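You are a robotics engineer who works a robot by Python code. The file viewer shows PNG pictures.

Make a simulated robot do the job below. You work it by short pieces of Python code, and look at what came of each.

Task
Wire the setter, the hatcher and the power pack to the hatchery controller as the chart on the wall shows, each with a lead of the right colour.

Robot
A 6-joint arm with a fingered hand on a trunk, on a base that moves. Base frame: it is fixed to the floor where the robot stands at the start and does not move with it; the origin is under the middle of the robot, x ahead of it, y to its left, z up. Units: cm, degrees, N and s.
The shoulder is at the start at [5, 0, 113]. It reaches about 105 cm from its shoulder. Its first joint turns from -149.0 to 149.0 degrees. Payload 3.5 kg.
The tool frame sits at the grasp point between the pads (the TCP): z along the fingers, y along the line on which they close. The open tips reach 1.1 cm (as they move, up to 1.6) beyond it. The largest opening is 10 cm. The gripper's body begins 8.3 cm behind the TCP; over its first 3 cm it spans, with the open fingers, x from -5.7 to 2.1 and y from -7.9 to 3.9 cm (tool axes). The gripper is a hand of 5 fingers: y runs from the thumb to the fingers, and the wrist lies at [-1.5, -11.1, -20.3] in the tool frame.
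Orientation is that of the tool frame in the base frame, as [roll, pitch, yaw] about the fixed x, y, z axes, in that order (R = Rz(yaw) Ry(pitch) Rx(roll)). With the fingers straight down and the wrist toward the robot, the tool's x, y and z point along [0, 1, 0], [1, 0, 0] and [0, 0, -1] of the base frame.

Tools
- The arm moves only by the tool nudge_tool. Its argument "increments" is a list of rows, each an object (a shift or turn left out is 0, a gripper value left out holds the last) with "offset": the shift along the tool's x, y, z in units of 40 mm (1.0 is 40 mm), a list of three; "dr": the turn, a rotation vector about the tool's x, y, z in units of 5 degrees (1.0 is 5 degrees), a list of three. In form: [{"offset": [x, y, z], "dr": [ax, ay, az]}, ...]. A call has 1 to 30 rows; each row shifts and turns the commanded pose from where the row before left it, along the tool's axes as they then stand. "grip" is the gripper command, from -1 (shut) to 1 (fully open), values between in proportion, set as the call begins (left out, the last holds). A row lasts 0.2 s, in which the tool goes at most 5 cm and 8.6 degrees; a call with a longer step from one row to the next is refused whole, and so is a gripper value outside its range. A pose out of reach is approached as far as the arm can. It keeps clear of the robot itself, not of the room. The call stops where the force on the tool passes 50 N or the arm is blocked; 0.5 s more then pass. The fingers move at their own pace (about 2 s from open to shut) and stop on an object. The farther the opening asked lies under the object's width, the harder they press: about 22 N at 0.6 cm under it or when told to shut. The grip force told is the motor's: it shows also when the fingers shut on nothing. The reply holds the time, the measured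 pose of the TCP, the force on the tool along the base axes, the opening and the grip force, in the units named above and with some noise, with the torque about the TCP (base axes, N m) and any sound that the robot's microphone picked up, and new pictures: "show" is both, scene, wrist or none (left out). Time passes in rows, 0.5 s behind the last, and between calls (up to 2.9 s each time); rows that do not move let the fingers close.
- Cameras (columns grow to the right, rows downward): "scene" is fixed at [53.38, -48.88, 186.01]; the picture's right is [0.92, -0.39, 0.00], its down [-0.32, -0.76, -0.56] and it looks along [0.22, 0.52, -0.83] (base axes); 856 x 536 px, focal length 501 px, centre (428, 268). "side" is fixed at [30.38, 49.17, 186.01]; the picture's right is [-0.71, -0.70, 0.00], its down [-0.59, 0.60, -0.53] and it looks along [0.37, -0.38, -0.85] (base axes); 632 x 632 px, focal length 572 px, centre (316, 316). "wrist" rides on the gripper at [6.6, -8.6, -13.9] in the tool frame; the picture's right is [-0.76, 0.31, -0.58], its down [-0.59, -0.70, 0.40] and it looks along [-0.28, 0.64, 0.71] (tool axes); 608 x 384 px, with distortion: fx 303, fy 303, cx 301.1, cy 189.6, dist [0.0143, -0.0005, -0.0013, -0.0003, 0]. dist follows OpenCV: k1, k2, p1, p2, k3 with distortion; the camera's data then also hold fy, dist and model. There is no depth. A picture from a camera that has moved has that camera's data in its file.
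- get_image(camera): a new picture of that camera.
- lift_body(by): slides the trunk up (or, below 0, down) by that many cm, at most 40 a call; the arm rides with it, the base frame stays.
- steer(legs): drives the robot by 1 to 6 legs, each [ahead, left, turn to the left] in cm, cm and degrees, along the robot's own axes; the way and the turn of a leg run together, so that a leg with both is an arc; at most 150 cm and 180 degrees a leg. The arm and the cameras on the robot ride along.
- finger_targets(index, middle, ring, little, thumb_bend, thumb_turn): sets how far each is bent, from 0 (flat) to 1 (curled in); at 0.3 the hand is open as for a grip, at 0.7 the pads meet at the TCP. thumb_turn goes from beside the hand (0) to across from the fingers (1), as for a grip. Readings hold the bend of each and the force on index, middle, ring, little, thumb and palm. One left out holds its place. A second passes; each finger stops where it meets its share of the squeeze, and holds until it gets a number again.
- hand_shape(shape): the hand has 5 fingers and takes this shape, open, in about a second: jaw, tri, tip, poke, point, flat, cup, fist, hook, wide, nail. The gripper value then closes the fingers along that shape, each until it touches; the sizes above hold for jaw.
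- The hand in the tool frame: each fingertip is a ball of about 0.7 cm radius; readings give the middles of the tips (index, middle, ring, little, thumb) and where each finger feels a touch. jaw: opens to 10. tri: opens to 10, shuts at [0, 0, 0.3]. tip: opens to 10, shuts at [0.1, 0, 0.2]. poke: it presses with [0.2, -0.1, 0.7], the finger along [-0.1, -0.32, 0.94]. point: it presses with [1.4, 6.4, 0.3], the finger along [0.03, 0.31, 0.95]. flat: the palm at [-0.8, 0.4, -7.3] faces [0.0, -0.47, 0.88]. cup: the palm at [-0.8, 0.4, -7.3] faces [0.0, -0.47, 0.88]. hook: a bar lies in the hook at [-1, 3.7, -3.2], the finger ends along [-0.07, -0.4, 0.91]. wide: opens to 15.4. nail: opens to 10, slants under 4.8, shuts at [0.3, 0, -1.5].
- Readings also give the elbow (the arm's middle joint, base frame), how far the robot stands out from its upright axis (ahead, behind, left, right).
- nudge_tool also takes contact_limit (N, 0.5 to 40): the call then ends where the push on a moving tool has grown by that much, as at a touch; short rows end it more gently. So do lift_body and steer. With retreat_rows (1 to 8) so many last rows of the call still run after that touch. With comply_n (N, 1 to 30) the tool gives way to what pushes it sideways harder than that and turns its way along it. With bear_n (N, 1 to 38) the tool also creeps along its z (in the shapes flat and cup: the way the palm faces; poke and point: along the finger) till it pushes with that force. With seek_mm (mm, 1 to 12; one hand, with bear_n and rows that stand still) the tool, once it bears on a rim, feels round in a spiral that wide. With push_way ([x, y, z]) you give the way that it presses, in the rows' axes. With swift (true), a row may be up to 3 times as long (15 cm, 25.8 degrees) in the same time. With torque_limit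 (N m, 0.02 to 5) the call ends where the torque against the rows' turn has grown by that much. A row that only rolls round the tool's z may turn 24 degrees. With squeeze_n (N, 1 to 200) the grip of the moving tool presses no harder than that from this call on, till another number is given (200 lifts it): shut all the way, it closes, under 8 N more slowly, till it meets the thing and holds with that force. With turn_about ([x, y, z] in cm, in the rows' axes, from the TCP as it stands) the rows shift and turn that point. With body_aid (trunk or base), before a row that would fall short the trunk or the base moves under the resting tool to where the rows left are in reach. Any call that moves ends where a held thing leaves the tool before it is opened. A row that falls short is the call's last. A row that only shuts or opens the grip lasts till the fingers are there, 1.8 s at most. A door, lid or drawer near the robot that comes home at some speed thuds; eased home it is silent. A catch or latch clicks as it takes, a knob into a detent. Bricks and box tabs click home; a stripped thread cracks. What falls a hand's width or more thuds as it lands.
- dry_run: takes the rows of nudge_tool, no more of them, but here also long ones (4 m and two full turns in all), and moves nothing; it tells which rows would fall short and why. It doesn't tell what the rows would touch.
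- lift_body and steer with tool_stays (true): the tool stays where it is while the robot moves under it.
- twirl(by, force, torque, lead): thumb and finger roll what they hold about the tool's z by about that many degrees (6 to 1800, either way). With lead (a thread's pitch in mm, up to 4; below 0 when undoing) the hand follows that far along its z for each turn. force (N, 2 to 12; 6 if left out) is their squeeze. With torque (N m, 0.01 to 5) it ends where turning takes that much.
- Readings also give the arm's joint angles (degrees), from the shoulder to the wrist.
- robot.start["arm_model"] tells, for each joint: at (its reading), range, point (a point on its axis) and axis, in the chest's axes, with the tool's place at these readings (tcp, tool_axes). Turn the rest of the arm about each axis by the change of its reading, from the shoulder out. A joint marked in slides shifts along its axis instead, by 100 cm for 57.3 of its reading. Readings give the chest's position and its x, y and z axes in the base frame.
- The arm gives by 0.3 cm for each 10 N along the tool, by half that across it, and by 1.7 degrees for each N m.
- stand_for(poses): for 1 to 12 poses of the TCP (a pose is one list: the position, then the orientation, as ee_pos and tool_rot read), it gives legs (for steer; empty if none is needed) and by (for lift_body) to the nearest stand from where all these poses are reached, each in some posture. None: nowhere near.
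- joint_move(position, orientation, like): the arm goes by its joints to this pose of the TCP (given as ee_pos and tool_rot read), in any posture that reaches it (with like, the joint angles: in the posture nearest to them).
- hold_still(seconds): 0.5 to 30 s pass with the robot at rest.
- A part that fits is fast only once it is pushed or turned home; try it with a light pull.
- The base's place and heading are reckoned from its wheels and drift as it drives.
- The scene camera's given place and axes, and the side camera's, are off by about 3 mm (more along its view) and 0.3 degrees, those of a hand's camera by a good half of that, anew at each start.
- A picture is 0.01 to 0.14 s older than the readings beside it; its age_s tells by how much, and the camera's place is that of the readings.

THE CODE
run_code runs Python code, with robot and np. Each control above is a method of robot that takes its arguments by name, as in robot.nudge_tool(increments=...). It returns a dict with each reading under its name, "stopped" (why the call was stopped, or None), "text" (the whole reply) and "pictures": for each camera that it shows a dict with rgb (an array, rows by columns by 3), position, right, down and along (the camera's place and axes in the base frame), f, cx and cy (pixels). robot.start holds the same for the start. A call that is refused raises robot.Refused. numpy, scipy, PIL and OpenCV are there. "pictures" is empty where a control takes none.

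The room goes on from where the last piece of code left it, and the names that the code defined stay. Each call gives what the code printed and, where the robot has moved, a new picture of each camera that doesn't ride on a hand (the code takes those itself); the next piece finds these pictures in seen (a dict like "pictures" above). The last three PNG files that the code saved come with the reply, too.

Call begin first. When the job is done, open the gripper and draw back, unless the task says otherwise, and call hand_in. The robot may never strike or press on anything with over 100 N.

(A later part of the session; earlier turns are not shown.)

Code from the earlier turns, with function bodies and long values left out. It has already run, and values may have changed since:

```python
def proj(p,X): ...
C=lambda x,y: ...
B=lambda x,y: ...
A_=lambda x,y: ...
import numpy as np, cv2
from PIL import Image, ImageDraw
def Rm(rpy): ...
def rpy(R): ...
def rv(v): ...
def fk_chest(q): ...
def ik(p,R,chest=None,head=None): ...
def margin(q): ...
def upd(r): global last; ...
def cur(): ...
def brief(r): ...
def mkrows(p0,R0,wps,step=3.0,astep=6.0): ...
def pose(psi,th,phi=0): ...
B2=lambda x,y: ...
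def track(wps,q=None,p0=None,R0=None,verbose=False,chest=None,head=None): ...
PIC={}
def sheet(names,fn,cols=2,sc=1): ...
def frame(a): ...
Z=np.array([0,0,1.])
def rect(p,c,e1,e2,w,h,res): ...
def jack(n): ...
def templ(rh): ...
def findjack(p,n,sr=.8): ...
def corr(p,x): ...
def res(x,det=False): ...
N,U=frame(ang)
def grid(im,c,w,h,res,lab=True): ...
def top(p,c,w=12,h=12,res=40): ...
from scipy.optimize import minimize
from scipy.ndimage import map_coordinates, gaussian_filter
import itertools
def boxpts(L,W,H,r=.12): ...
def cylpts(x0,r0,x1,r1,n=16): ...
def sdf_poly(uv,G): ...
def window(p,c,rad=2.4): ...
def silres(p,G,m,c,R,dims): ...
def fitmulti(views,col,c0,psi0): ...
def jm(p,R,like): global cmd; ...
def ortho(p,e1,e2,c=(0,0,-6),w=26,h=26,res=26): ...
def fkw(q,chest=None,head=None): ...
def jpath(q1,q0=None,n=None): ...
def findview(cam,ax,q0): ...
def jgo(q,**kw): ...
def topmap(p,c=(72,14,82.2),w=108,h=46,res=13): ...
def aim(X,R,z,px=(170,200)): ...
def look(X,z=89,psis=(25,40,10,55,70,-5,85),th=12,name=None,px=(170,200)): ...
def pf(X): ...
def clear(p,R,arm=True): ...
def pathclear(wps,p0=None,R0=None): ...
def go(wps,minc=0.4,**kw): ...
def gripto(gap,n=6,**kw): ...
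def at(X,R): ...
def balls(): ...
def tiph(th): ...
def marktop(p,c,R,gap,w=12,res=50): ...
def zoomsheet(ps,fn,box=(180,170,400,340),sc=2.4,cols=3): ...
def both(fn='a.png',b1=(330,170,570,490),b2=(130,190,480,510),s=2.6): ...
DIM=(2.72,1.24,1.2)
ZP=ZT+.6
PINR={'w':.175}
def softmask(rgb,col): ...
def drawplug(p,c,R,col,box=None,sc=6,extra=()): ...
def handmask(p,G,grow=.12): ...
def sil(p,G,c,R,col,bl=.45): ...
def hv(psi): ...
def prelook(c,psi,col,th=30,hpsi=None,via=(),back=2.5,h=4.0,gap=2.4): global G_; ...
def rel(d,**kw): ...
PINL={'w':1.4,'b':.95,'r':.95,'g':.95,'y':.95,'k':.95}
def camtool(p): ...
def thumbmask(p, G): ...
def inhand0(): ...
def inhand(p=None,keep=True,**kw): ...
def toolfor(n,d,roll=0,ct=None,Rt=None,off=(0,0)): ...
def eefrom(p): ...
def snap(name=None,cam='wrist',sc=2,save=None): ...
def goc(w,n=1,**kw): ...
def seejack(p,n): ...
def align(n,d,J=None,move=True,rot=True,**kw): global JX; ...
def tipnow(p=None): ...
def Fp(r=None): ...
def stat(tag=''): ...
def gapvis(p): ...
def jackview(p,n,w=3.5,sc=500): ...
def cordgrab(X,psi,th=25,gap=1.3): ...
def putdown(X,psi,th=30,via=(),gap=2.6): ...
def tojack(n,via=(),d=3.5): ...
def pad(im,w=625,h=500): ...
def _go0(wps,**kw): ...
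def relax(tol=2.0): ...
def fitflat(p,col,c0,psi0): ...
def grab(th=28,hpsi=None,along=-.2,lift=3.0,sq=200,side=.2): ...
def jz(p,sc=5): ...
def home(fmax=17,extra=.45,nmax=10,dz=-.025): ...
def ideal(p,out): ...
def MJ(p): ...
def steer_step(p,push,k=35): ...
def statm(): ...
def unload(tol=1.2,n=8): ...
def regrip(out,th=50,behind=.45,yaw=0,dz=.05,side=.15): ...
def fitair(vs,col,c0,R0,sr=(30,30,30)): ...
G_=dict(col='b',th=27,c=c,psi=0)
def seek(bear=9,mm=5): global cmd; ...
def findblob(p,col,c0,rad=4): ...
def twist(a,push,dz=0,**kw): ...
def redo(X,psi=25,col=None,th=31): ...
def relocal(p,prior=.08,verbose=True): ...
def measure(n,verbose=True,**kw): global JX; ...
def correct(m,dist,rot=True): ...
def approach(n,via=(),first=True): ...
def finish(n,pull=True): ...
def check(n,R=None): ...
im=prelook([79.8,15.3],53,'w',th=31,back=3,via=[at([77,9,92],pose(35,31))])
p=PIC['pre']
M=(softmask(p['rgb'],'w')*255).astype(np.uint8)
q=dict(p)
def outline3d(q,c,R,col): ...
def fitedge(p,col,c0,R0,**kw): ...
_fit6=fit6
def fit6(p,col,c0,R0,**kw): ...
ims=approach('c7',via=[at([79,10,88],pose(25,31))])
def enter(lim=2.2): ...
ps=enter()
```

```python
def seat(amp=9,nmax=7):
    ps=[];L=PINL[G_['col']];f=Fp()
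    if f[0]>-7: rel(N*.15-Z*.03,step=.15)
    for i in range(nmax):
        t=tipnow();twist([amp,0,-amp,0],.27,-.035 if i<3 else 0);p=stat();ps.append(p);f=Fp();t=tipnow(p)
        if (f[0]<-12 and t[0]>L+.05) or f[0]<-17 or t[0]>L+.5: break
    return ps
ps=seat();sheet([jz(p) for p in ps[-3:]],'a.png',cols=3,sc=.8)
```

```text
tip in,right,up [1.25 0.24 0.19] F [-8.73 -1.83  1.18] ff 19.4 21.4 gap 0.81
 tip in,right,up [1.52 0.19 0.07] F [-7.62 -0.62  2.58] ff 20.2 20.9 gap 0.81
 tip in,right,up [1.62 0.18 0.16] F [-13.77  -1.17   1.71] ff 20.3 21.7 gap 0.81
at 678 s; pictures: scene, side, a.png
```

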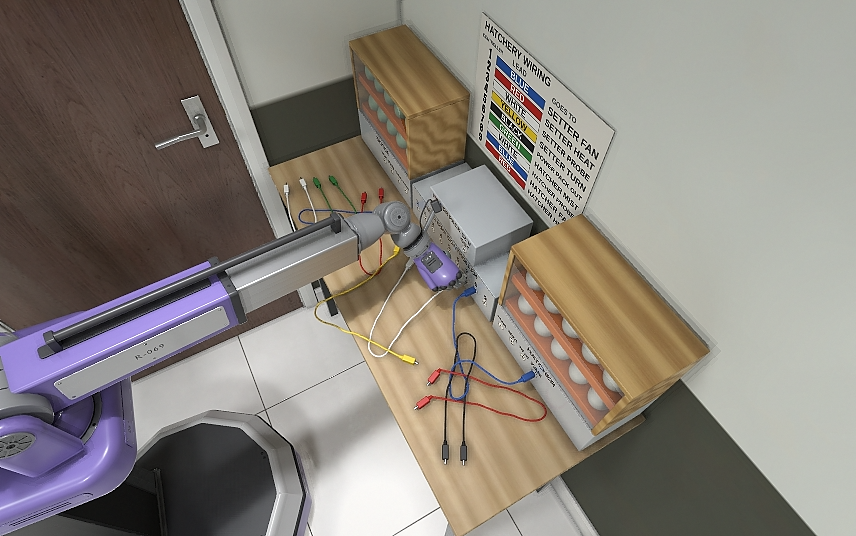

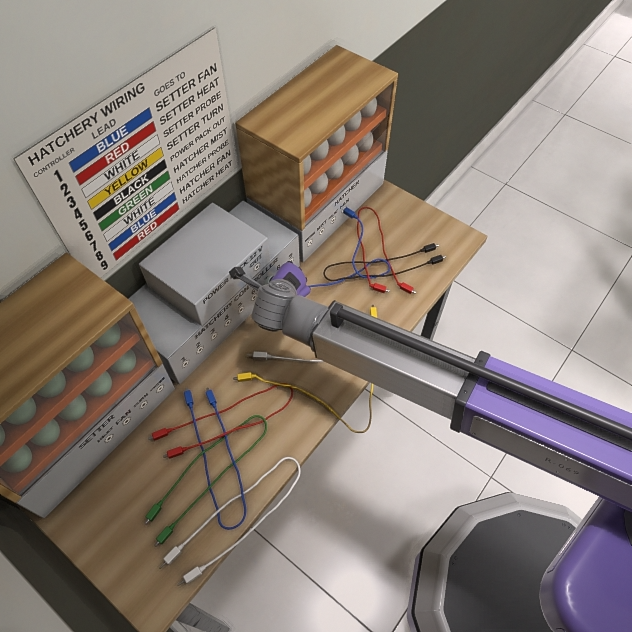

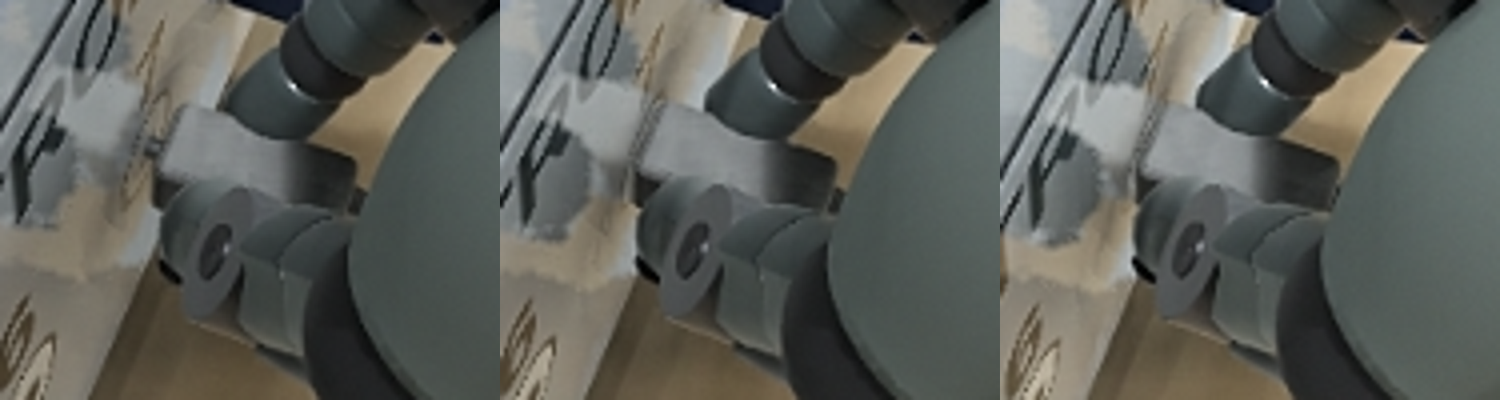

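```python
s2=finish('c7');im=check('c7')
im2=prelook([76.4,17.8],40,'w',th=31,back=3)
sheet([jz(s2),pad(im),pad(im2)],'a.png',cols=3,sc=.8)
```

```text
unloaded [ 0.67 -0.23  0.21]
pull tip in,right,up [1.23 0.15 0.21] F [ 4.71  0.55 -0.17] ff 19.7 19.3 gap 0.54
again tip in,right,up [1.44 0.16 0.09] F [-3.42  1.14  0.38] ff 20.5 19.2 gap 0.55
unloaded [-0.19  0.31  0.84]
plug [76.96 18.23 82.68] 39.8 err 0.0238 gap 2.68 [0.0, 1.93, 0.41] [0.06, -1.96, 0.32]
at 696 s; pictures: scene, side, a.png
```

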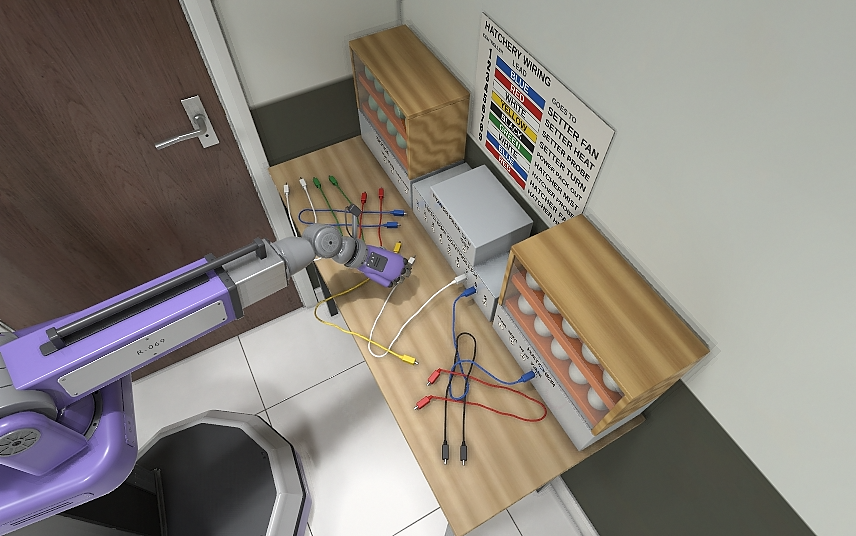

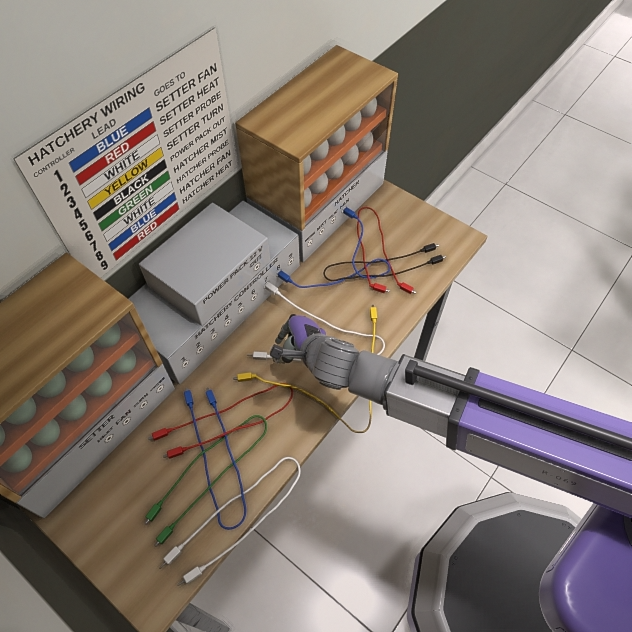

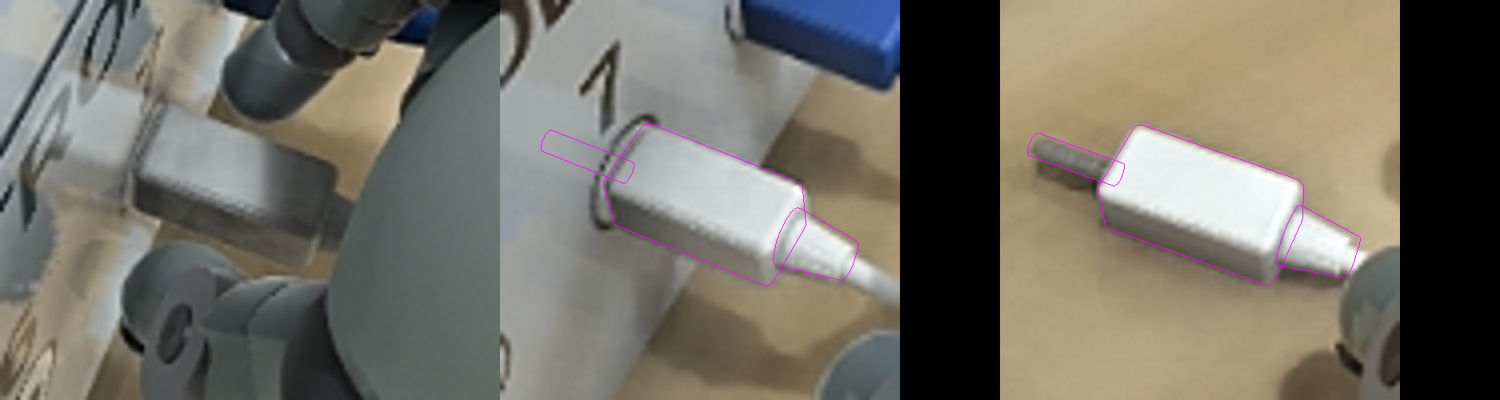

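```python
ss=grab(th=31,along=-.35)
ims=approach('hPROBE',via=[at([76,14,93],pose(30,31)),at([77,-2,93],pose(0,31)),at([80,-8,89],pose(5,31))])
ps=enter();sheet(ims[1:]+[jz(p) for p in ps[-2:]],'a.png',cols=3,sc=.7)
```

```text
down [82.99 83.07] [0.0, 0.1, 0.0, 0.0, 2.9, 0.0] [-0.24, 0.74, 2.67] [None, None, None, None, [-0.5, -2.15, 1.1]]
t 706.3 pos [76.45, 18.13, 83.16] rot [179.8, -31.0, 40.2] F [-0.8, -0.5, 1.5] gap 1.78 gf 9.2 ff [7.5, 0.0, 0.1, 0.0, 7.5, 0.1] q [-18.9, 77.3, 0.0, 6.7, -37.8, -42.5, 99.7]   
lifted 1.78 10.4 [0.09, 1.49, 0.3] [0.16, -0.83, 0.17]
in hand [0.37 0.07 0.7 ] yaw 3.0 err 0.0127
  go in 3.42 right 0.02 up 0.11 | yaw -0.3 pitch -0.3 | shift [ 0.03  0.07  0.    0.    0.   -2.97] err -7.134 score 0.88 ybias -0.26
  go in 1.24 right 0.01 up -0.03 | yaw -0.2 pitch 0.3 | shift [ 0.02  0.09  0.    0.    0.   -3.42] err -6.439 score 0.87 ybias -0.20
   rings ['c9', 'hPROBE', 'hMIST', 'hHEAT'] shift in,right,up [ 0.01 -0.05 -0.01] res 0.4
  go in 0.55 right 0.07 up -0.09 | yaw -0.2 pitch 0.3 | shift [ 0.03  0.09  0.    0.    0.   -3.42] err -6.428 score 0.80 ybias -0.18
   rings ['c9', 'hPROBE', 'hMIST', 'hHEAT'] shift in,right,up [-0.16  0.02  0.  ] res 0.7
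  go in 0.58 right -0.03 up 0.09 | yaw -0.3 pitch -0.2 | shift [ 0.03  0.09  0.    0.    0.   -3.49] err -6.534 score 0.83 ybias -0.19
   rings ['c9', 'hPROBE', 'hMIST', 'hHEAT'] shift in,right,up [-0.15  0.02  0.  ] res 0.7
  go in 0.58 right -0.03 up 0.09 | yaw -0.3 pitch -0.2 | shift [ 0.03  0.09  0.    0.    0.   -3.48] err -6.610 score 0.82 ybias -0.19
   rings ['c9', 'hPROBE', 'hMIST', 'hHEAT'] shift in,right,up [-0.1   0.07  0.  ] res 0.6
  go in 0.57 right 0.06 up 0.00 | yaw -0.3 pitch -0.2 | shift [ 0.03  0.09  0.    0.    0.   -3.5 ] err -6.468 score 0.81 ybias -0.19
  [stop] stopped in row 14: the force on the tool changed by as much as was ask [-1.5, 0.4, -0.4]
 tip in,right,up [ 0.23 -0.05  0.13] F [-1.1  -0.39 -0.07] ff 7.1 7.3 gap 1.7
 tip in,right,up [0.29 0.04 0.09] F [-3.18 -0.04 -0.01] ff 18.6 18.3 gap 0.9
 tip in,right,up [ 0.61 -0.08  0.19] F [-3.05  0.47 -0.01] ff 18.7 18.2 gap 1.54
 tip in,right,up [0.62 0.05 0.21] F [-4.77  0.16  0.38] ff 18.4 18.7 gap 1.54
at 737 s; pictures: scene, side, a.png
```

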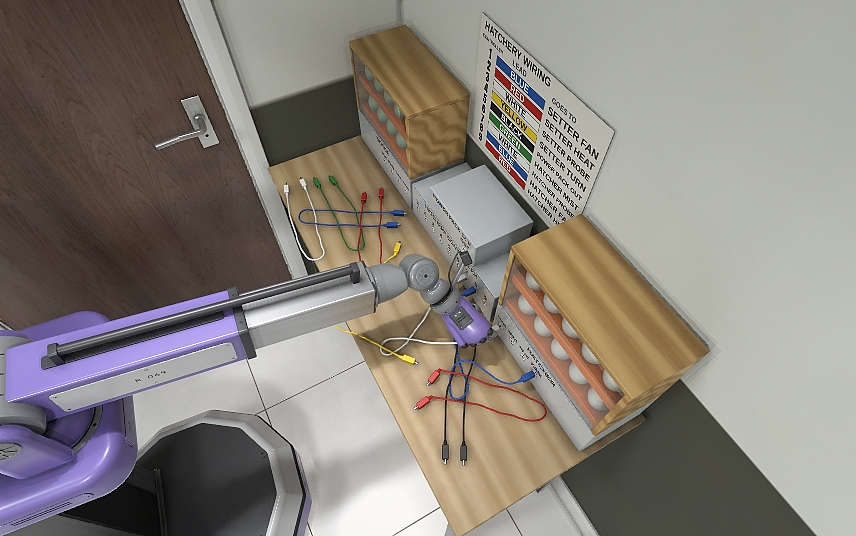

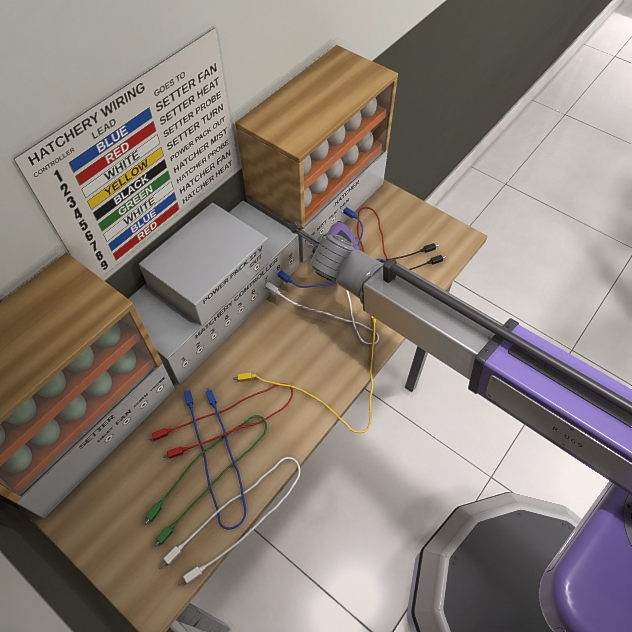

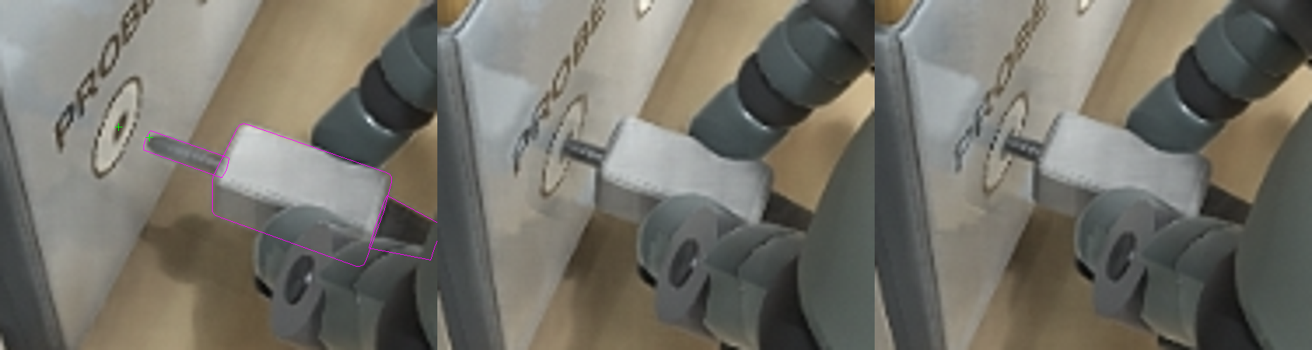

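```python
def complete(n,R=None,amp=9):
    ps=seat(amp);f=Fp();t=tipnow()
    if not(f[0]<-10 and t[0]>PINL[G_['col']]-.05):
        print('NOT SURE');return [jz(p) for p in ps[-3:]],False
    s2=finish(n);im=check(n,R);return [jz(ps[-1]),jz(s2),pad(im)],True
ims,ok=complete('hPROBE');sheet(ims,'a.png',cols=3,sc=.7)
def away(y=None):
    p,R=cur();go([at([min(p[0],76),p[1],97],R)],quiet=True)
def fixedcams():
    pass
if ok:
    go([at([74,-5,98],pose(10,31)),at([66,32,104],pose(30,31))],quiet=True)
    a=snap('ts','scene');b=snap('td','side')
    Image.fromarray(topmap(a,c=(73,-5,83.3),w=70,h=40,res=20)).save('b.png')
```

```text
tip in,right,up [ 0.9  -0.13  0.1 ] F [-9.22  0.04  1.12] ff 18.9 18.9 gap 1.54
 tip in,right,up [ 1.23 -0.06  0.14] F [-7.57 -1.83  1.36] ff 18.8 20.0 gap 1.45
 tip in,right,up [ 1.52 -0.02  0.11] F [-8.93 -0.91  3.62] ff 18.9 20.0 gap 1.45
 tip in,right,up [1.65 0.02 0.18] F [-14.84  -1.79   2.05] ff 18.2 20.0 gap 1.46
unloaded [0.17 0.45 0.33]
pull tip in,right,up [ 1.26 -0.07  0.04] F [4.04 0.45 1.02] ff 20.6 20.5 gap 0.63
again tip in,right,up [ 1.5  -0.07  0.16] F [-2.07  0.33  1.56] ff 20.6 20.4 gap 0.63
unloaded [0.23 0.73 0.65]
at 771 s; pictures: scene, side, a.png, b.png
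```

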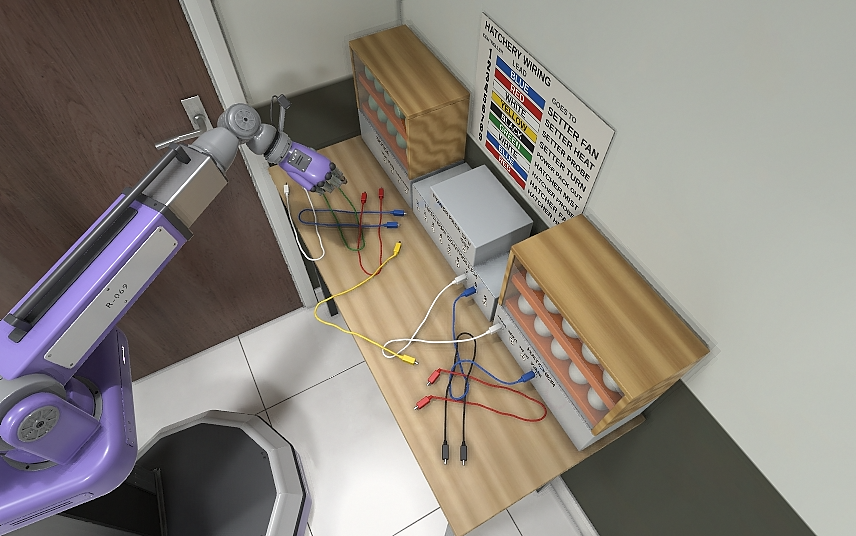

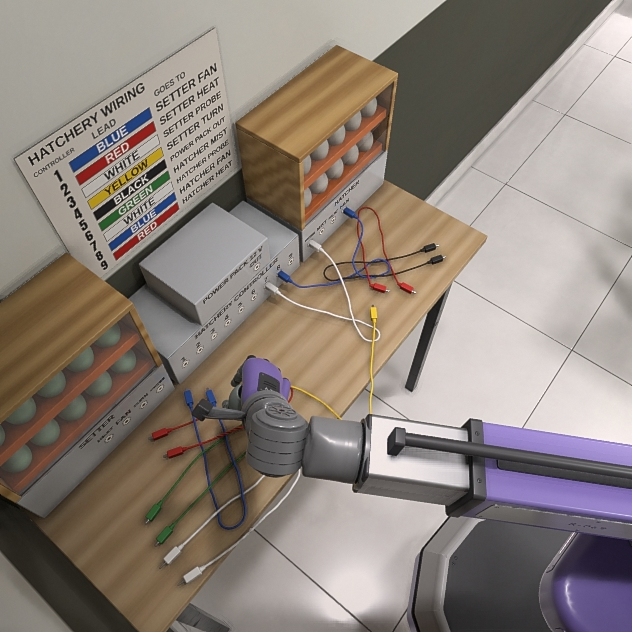

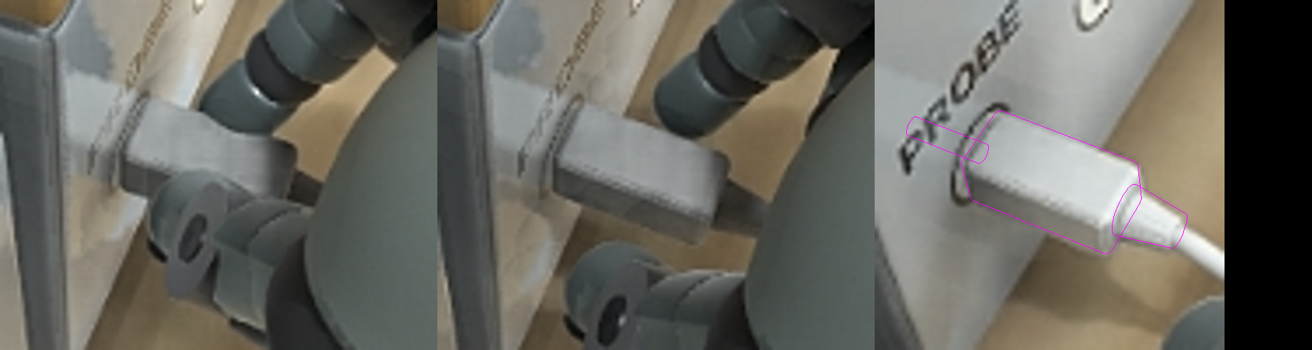

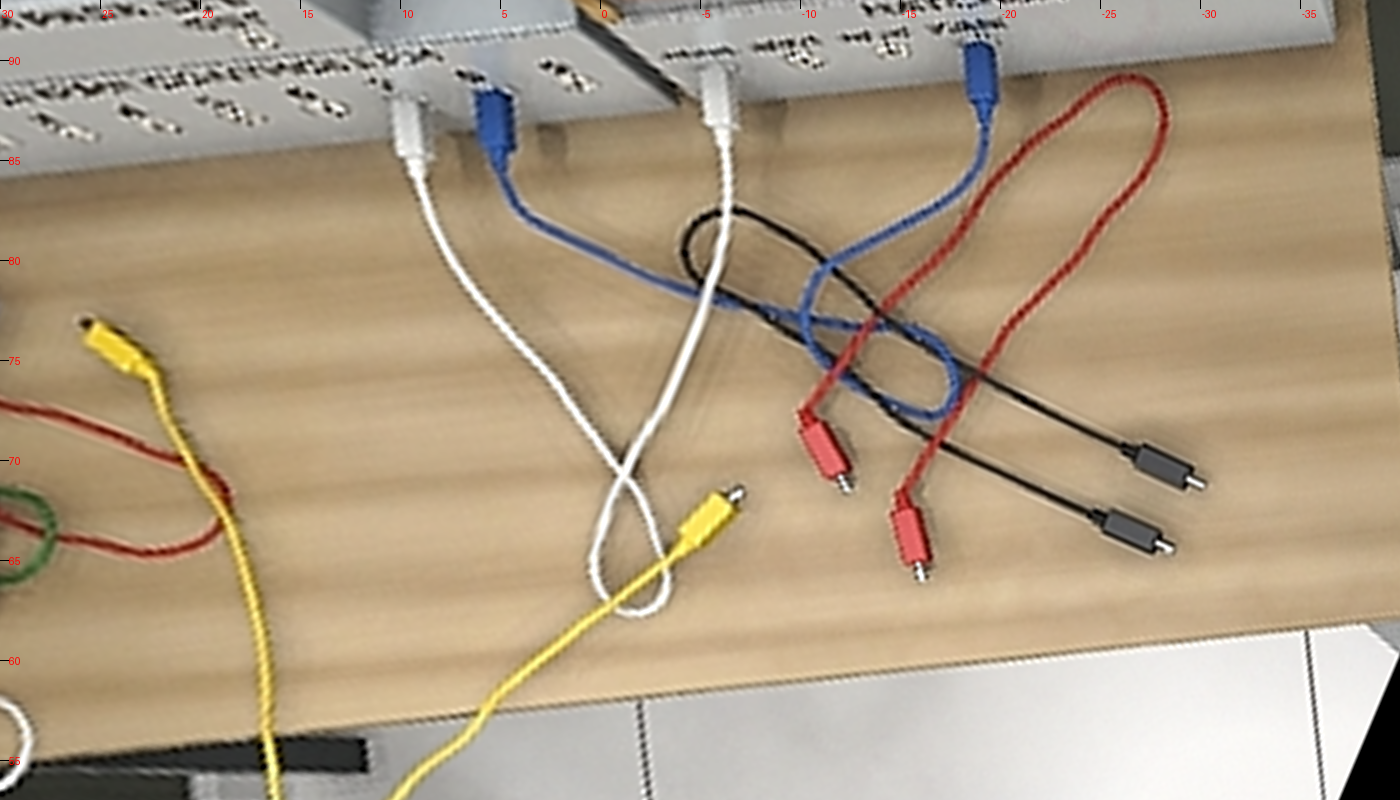

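```python
for ps_ in(-55,-45): print(ik(*at([67,-5.3,83],pose(ps_,31))))
im=prelook([67,-5.3],-55,'y',th=31,back=3,hpsi=-50,via=[at([68,10,97],pose(0,31))]);sheet([im],'a.png',cols=1)
print(ik(*at([*G_['c'][:2],83],pose(G_['psi'],31))))
```

```text
[array([ -9.43,  78.65,   0.  ,  10.6 , 139.79, 102.84, -15.54]), array([  -9.43,   78.65,    0.  ,   10.6 ,  -40.21, -102.84,  164.46])]
[array([ -9.99,  78.16,   0.  ,   9.04, 136.78,  96.3 , -22.19]), array([ -9.99,  78.16,   0.  ,   9.04, -43.22, -96.3 , 157.81])]
plug [67.29 -5.53 82.68] -45.6 err 0.027 gap 2.21 [0.06, 1.92, 0.41] [-0.01, -2.02, 0.35]
[array([ -9.77,  78.25,   0.  ,   9.23, 136.86,  96.65, -21.93]), array([ -9.77,  78.25,   0.  ,   9.23, -43.14, -96.65, 158.07])]
at 775 s; pictures: scene, side, a.png
```

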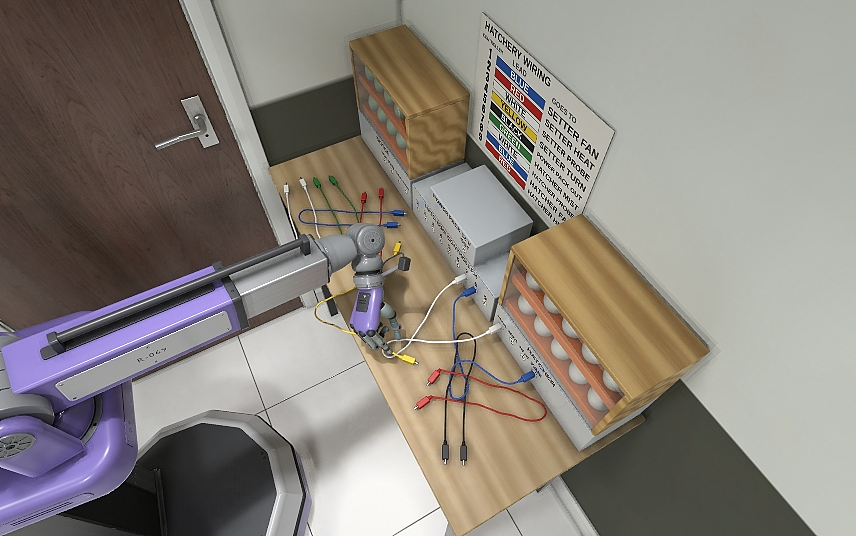

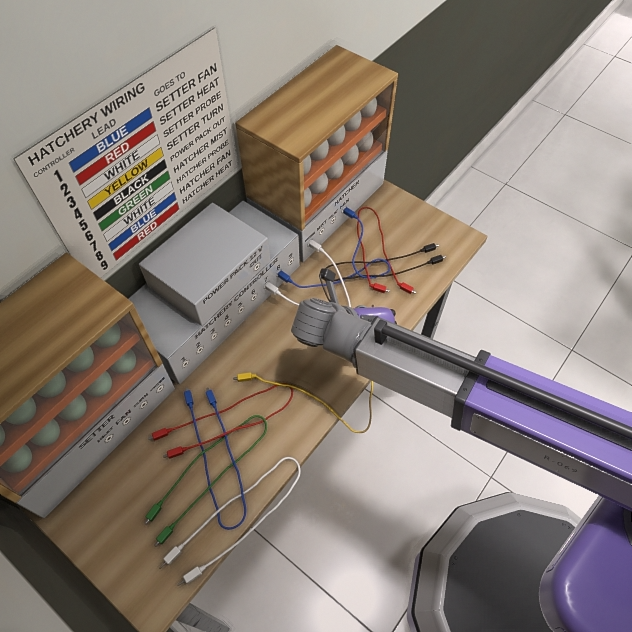

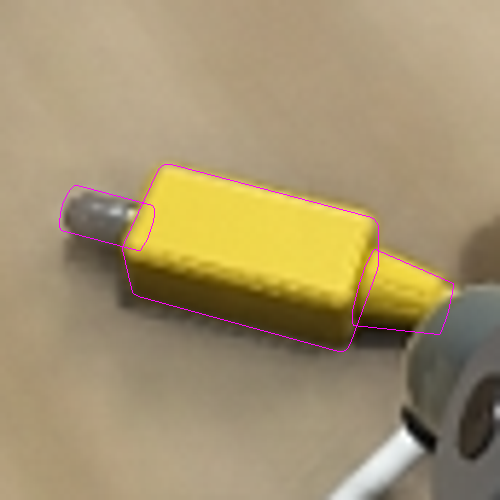

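```python
def fit6(p,col,c0,R0,**kw): return fitedge(p,col,c0,R0)
ss=grab(th=31,along=-.35)
ims=approach('c4',via=[at([70,-2,91],pose(-30,31)),at([76,10,92],pose(0,31))])
sheet([pad(drawplug(camtool(PIC['g2']),G_['ct'],G_['Rt'],'y'))]+ims,'a.png',cols=3,sc=.7)
```

```text
down [82.91 82.99] [0.0, 0.1, 0.0, 0.1, 2.1, 0.1] [-0.29, -0.18, 1.83] [None, None, None, None, [-0.49, -2.11, 1.23]]
t 785.0 pos [67.06, -5.24, 83.22] rot [179.9, -31.3, -45.5] F [0.0, 0.1, -0.5] gap 0.8 gf 9.9 ff [9.4, 0.1, 0.1, 0.0, 9.6, 0.0] q [-10.1, 78.2, 0.0, 9.2, -43.4, -96.8, 158.3]   
lifted 0.8 9.7 [0.11, 1.3, 0.26] [0.08, -0.93, 0.38]
in hand [ 0.24 -0.01  0.86] yaw 2.9 err 0.037
  go in 3.44 right 0.05 up 0.14 | yaw 1.0 pitch -0.1 | shift [ 0.08 -0.09  0.    0.    0.   -2.15] err -7.537 score 0.89 ybias -0.03
  go in 1.25 right -0.05 up -0.10 | yaw 0.2 pitch 0.3 | shift [ 0.08 -0.09  0.    0.    0.   -1.86] err -6.937 score 0.88 ybias -0.03
   rings ['c3', 'c4', 'c5', 'c6'] shift in,right,up [-0.06  0.03 -0.04] res 0.7
  go in 0.53 right 0.07 up 0.04 | yaw -0.1 pitch -0.2 | shift [ 0.06 -0.11  0.    0.    0.   -1.72] err -7.660 score 0.83 ybias -0.02
   rings ['c3', 'c4', 'c5', 'c6'] shift in,right,up [-0.03  0.   -0.03] res 0.6
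  go in 0.53 right -0.03 up 0.07 | yaw -0.1 pitch -0.1 | shift [ 0.06 -0.11  0.    0.    0.   -1.72] err -7.526 score 0.82 ybias -0.02
at 805 s; pictures: scene, side, a.png
```

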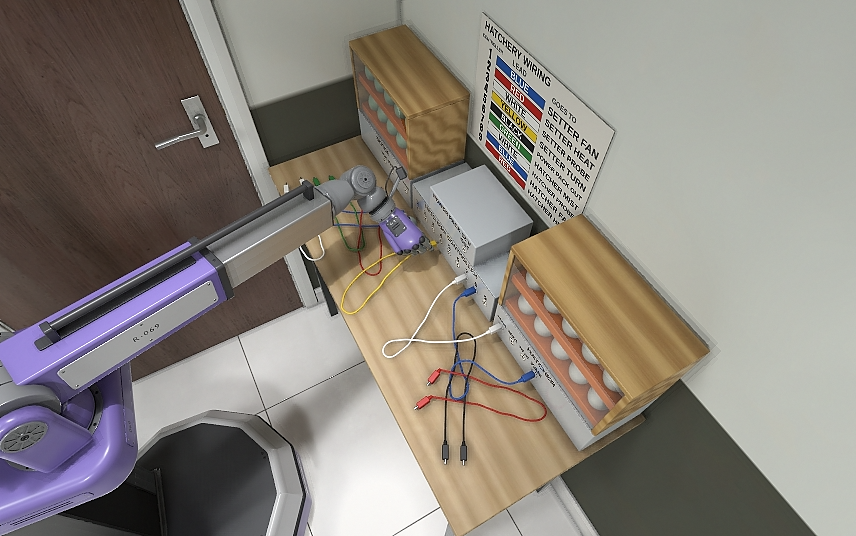

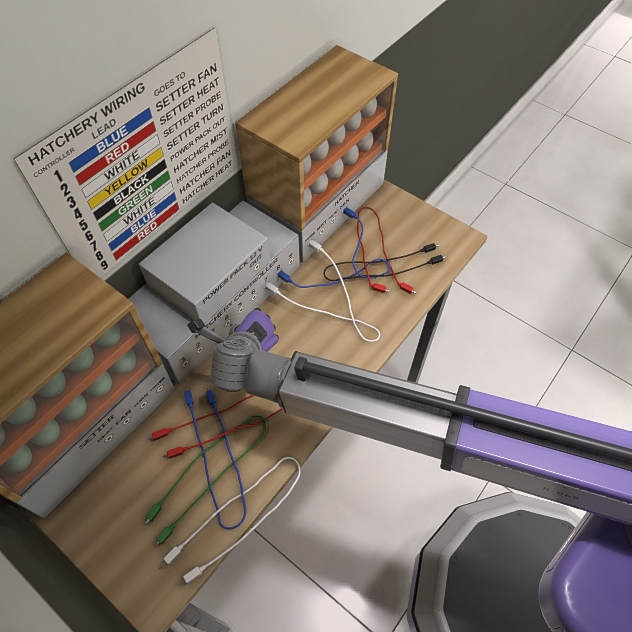

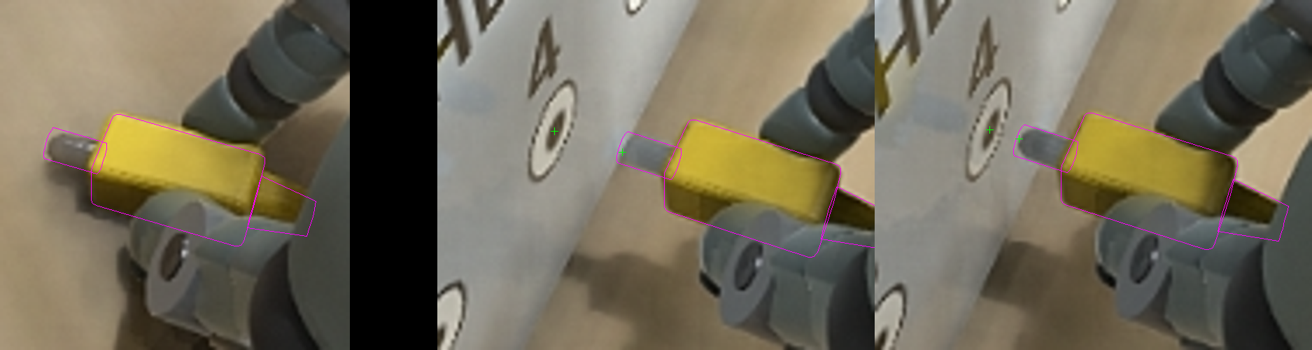

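```python
def insert(n,R=None,amp=9):
    ps=enter();p=ps[-1];t=tipnow(p)
    # has the plug turned in the pinch?
    c,Rr,x,err=fitedge(p,G_['col'],G_['c1'],G_['R1']);print('after entry shift',x)
    if t[0]<.3 or abs(x[5])>7 or x[0]<-.2:
        print('DOUBT');return [jz(q) for q in ps[-3:]],False
    return complete(n,R,amp)
ims,ok=insert('c4');sheet(ims,'a.png',cols=3,sc=.7)
```

```text
[stop] stopped in row 11: the force on the tool changed by as much as was ask [-0.2, 0.8, -0.1]
 tip in,right,up [ 0.18 -0.04 -0.11] F [-0.79 -0.79  0.31] ff 9.4 9.9 gap 1.45
 tip in,right,up [ 0.17 -0.04 -0.11] F [-0.81 -0.53  0.45] ff 8.7 9.1 gap 1.55
 tip in,right,up [0.27 0.   0.08] F [-3.57 -1.12  0.43] ff 19.3 20.2 gap 0.9
 tip in,right,up [ 0.46  0.04 -0.11] F [-5.25 -0.81  0.57] ff 19.6 20.4 gap 0.91
after entry shift [-0.08 -0.06  0.    0.    0.    3.81]
 tip in,right,up [0.66 0.03 0.1 ] F [-8.2  -0.85  0.12] ff 19.8 21.1 gap 0.91
 tip in,right,up [ 0.94 -0.05 -0.02] F [-8.4   0.26  0.93] ff 19.2 19.2 gap 0.9
 tip in,right,up [1.19 0.03 0.02] F [-11.17  -0.08  -1.13] ff 19.6 19.6 gap 0.77
 tip in,right,up [ 1.3   0.   -0.14] F [-14.47  -0.07  -1.56] ff 19.2 18.4 gap 0.7
unloaded [0.73 0.08 0.49]
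pull tip in,right,up [ 0.95 -0.17 -0.12] F [ 4.74  0.28 -0.42] ff 19.0 19.0 gap 0.66
again tip in,right,up [ 1.18 -0.1  -0.15] F [-2.55  1.01  0.52] ff 21.0 19.4 gap 0.61
unloaded [-0.69  0.21 -0.43]
at 842 s; pictures: scene, side, a.png
```

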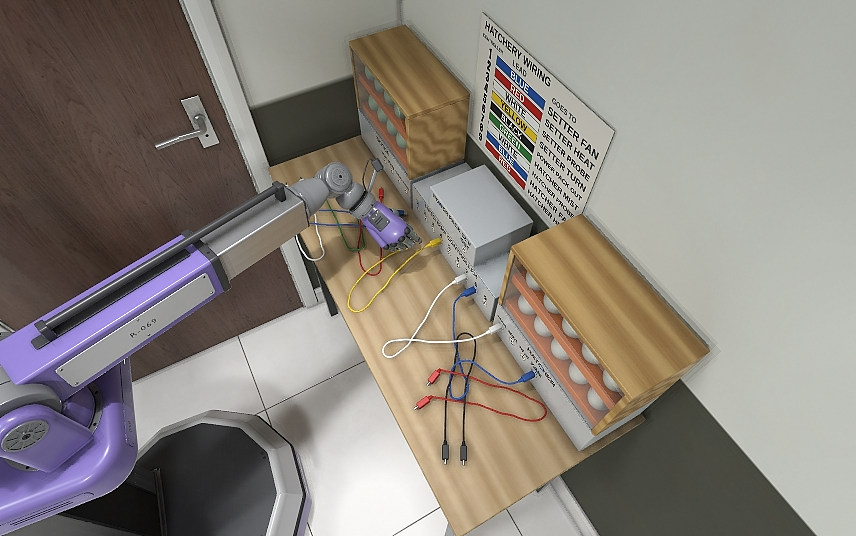

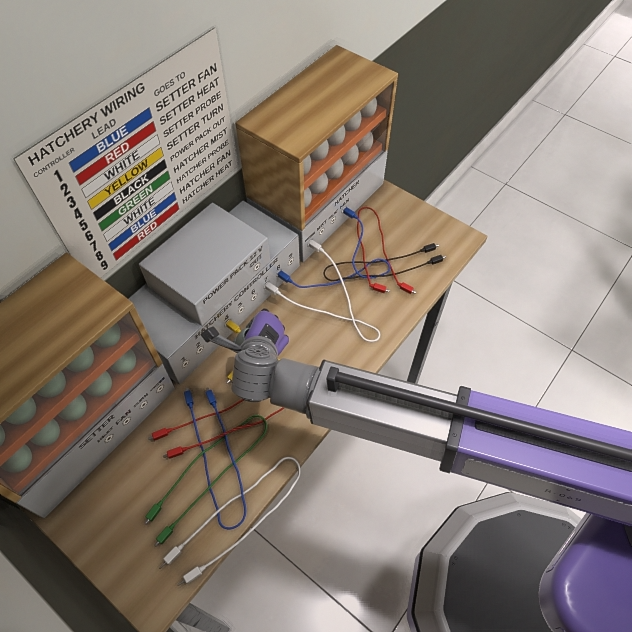

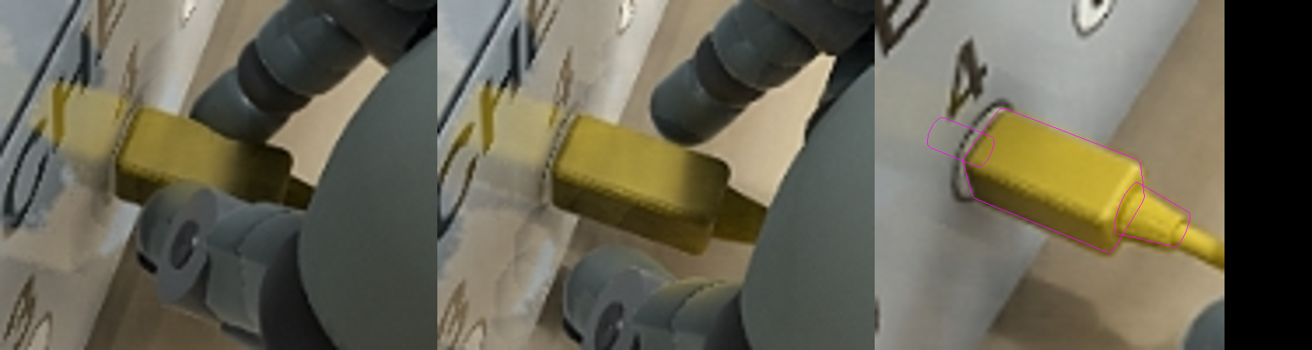

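```python
go([at([74,10,97],pose(10,31))],quiet=True)
p1=look([74,-14,82.3],93,(25,40,55),8,'r1');p2=look([70,-26,82.3],91,(40,55,25,70),8,'r2')
Image.fromarray(np.hstack([top(p1,[75,-14,82.4],24,24,32),top(p2,[70,-23,82.4],24,24,32)])).save('a.png')
for nm,c,ps_ in(('rR1',[70.7,-11],205),('rR2',[66.3,-15.6],190),('k1',[66.5,-26.5],-115),('k2',[70,-28.3],-115)):
    for h,th in((ps_,28),(ps_,0),(ps_-180,0)):
        q=ik(*at([*c,83],pose(h,th)));print(nm,h,th,q[0].round()[[0,1,3]],q[0].round()[4:],q[1].round()[4:])
```

```text
rR1 205 28 [12. 81. 20.] [-162.  123.   67.] [  18. -123. -113.]
rR1 205 0 [16. 83. 16.] [-152.  107.   52.] [  28. -107. -128.]
rR1 25 0 [ 2. 81.  7.] [ 144.   67. -106.] [-36. -67.  74.]
rR2 190 28 [18. 81. 18.] [-156.  120.   76.] [  24. -120. -104.]
rR2 190 0 [22. 82. 13.] [-149.  102.   59.] [  31. -102. -121.]
rR2 10 0 [ 5. 81.  6.] [143.  74. -96.] [-37. -74.  84.]
k1 -115 28 [16. 81. 18.] [161. 122.  15.] [ -19. -122. -165.]
k1 -115 0 [22. 83. 18.] [-178.  120.    3.] [   2. -120. -177.]
k1 -295 0 [25. 80.  5.] [ 180.   43. -179.] [ -0. -43.   1.]
k2 -115 28 [16. 81. 21.] [161. 123.  14.] [ -19. -123. -166.]
k2 -115 0 [23. 83. 20.] [-178.  120.    3.] [   2. -120. -177.]
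k2 -295 0 [25. 81.  7.] [ 180.   44. -180.] [ -0. -44.   0.]
at 849 s; pictures: scene, side, a.png
```

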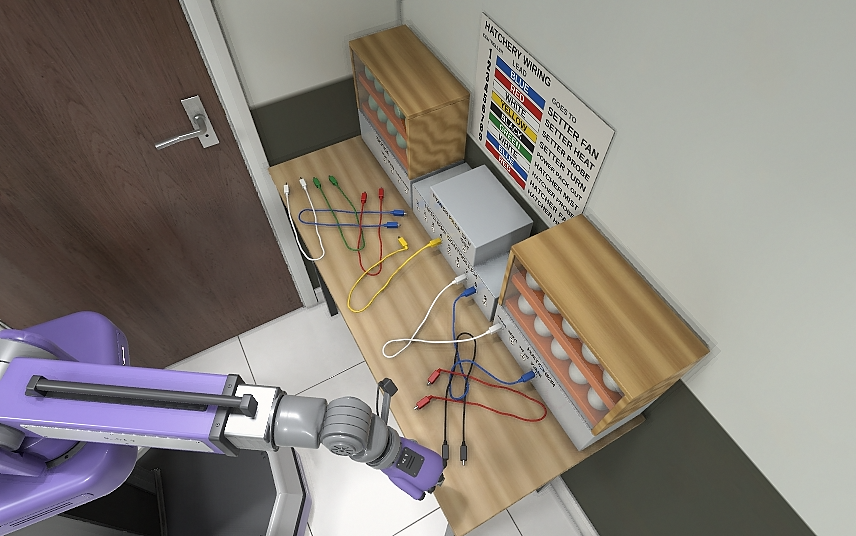

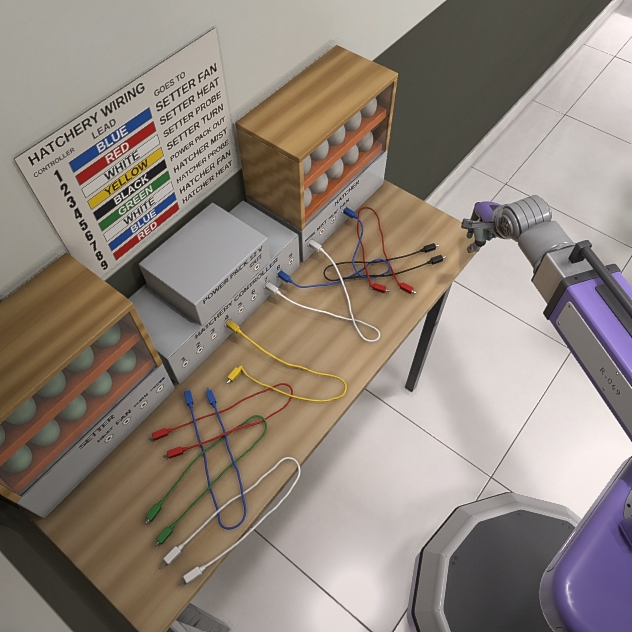

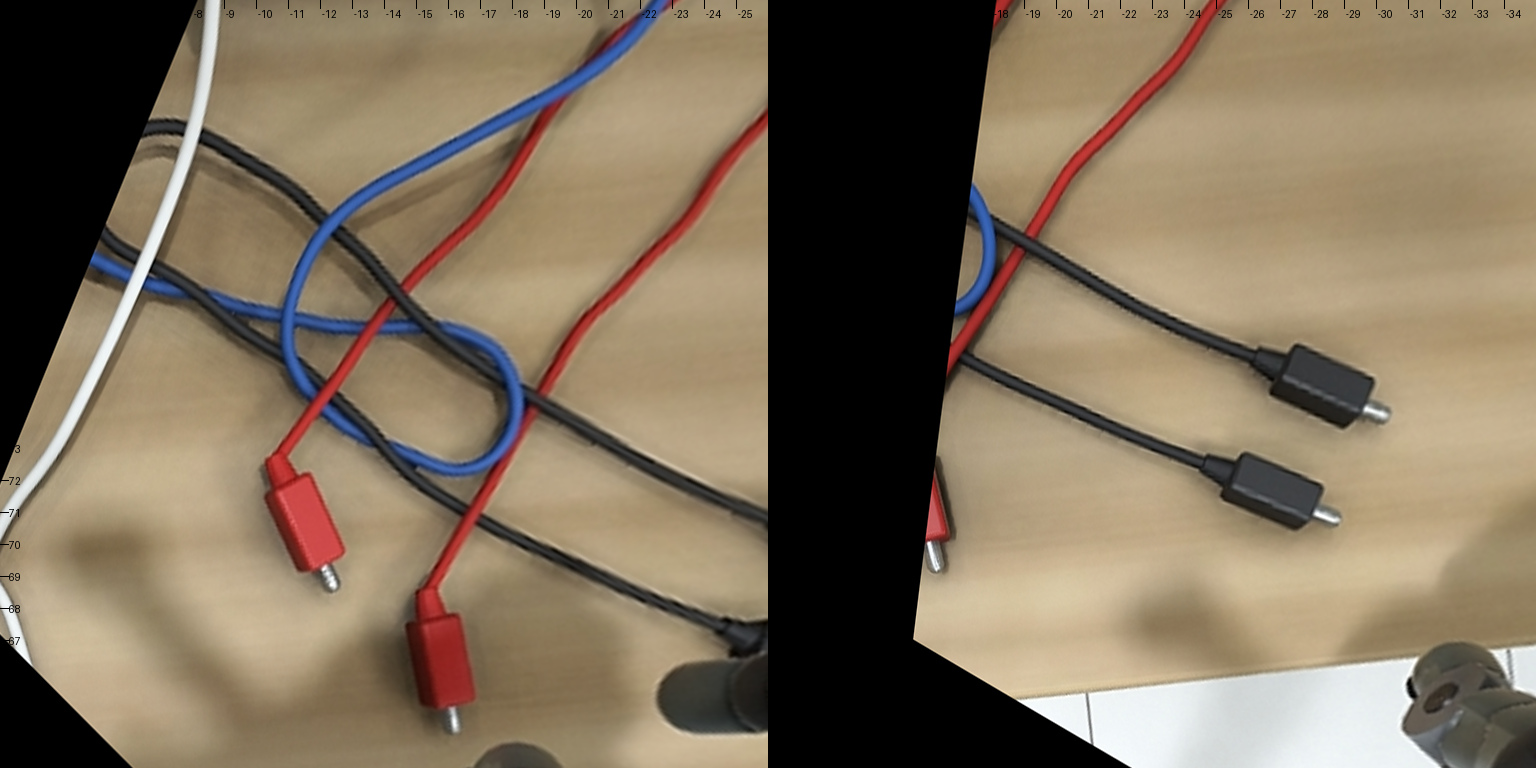

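```python
def turnplug(c,psi,col,dpsi,dst=None,via=()):
    """take a plug from its front with upright fingers, turn it and set it down"""
    global G_
    h=(psi-180+180)%360-180;R=pose(h,2);c=np.array([c[0],c[1],ZP])
    go(list(via)+[at(c-hv(h)*3.5+Z*4,R)],quiet=True,grip=2.5/5-1);upd(robot.hold_still(seconds=.6));p=snap('pre')
    c,ps,e=fitflat(p,col,c,psi);print('plug',c,ps,e);G_=dict(c=c,psi=ps,col=col);im=drawplug(p,c,rv([0,0,ps]),col)
    assert e<.06
    h=h+ps-psi;ss=grab(th=2,hpsi=h,along=0,lift=1.5)
    dst=c if dst is None else dst
    putdown(dst,h+dpsi,2,gap=2.8)
    return im,ss
im,ss=turnplug([70.6,-11.4],205,'r',-80,[70.3,-9.3],via=[at([66,-18,92],pose(30,5))])
im2,ss2=turnplug([66.3,-15.8],187,'r',-62,[66.3,-13.8])
go(aim([68.5,-11.5,82.6],pose(60,10),90),quiet=True);upd(robot.hold_still(seconds=.5));p=snap('t')
sheet([im,im2,top(p,[69,-12,82.68],16,16,31.25)],'a.png',cols=3)
print(findblob(p,'r',np.array([68.5,-11.5]),6))
```

```text
plug [ 70.75 -11.49  82.68] 203.72461833427056 0.008419117740602928
down [82.86 82.88] [0.0, 0.0, 0.0, 0.0, 2.7, 0.0] [0.22, 0.36, 1.91] [None, None, None, None, [0.39, -2.24, 1.28]]
t 862.5 pos [70.7, -11.41, 83.17] rot [179.7, -1.7, 24.0] F [0.7, 0.3, 1.1] gap 0.73 gf 21.7 ff [20.4, 0.0, 0.1, 0.0, 21.2, 0.0] q [2.0, 80.8, 0.0, 6.8, -35.8, -65.8, 75.3]   
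lifted 0.72 21.5 [0.07, 1.28, 0.3] [0.0, -0.79, 0.14]
down [83.  83.1] False
Traceback (most recent call last):
  File "code40", line 6, in putdown
    s1=snap();gripto(gap,n=6);s2=snap();rel([0,0,4],step=1);s3=snap();return [s1,s2,s3]
                                        ~~~^^^^^^^^^^^^^^^^
  File "code27", line 15, in rel
    return go((p+np.array(d,float),R),**kw)
  File "code19", line 34, in go
    return _go0(wps,**kw)
  File "code43", line 16, in _go0
    with contextlib.redirect_stdout(b): r=_g(wps,**kw)
                                          ~~^^^^^^^^^^
RuntimeError: path bad margin 0.5 jump 1.5 q [   1.05   85.62    0.     14.56  -23.65 -114.5   141.57]
at 873 s; pictures: scene, side
```

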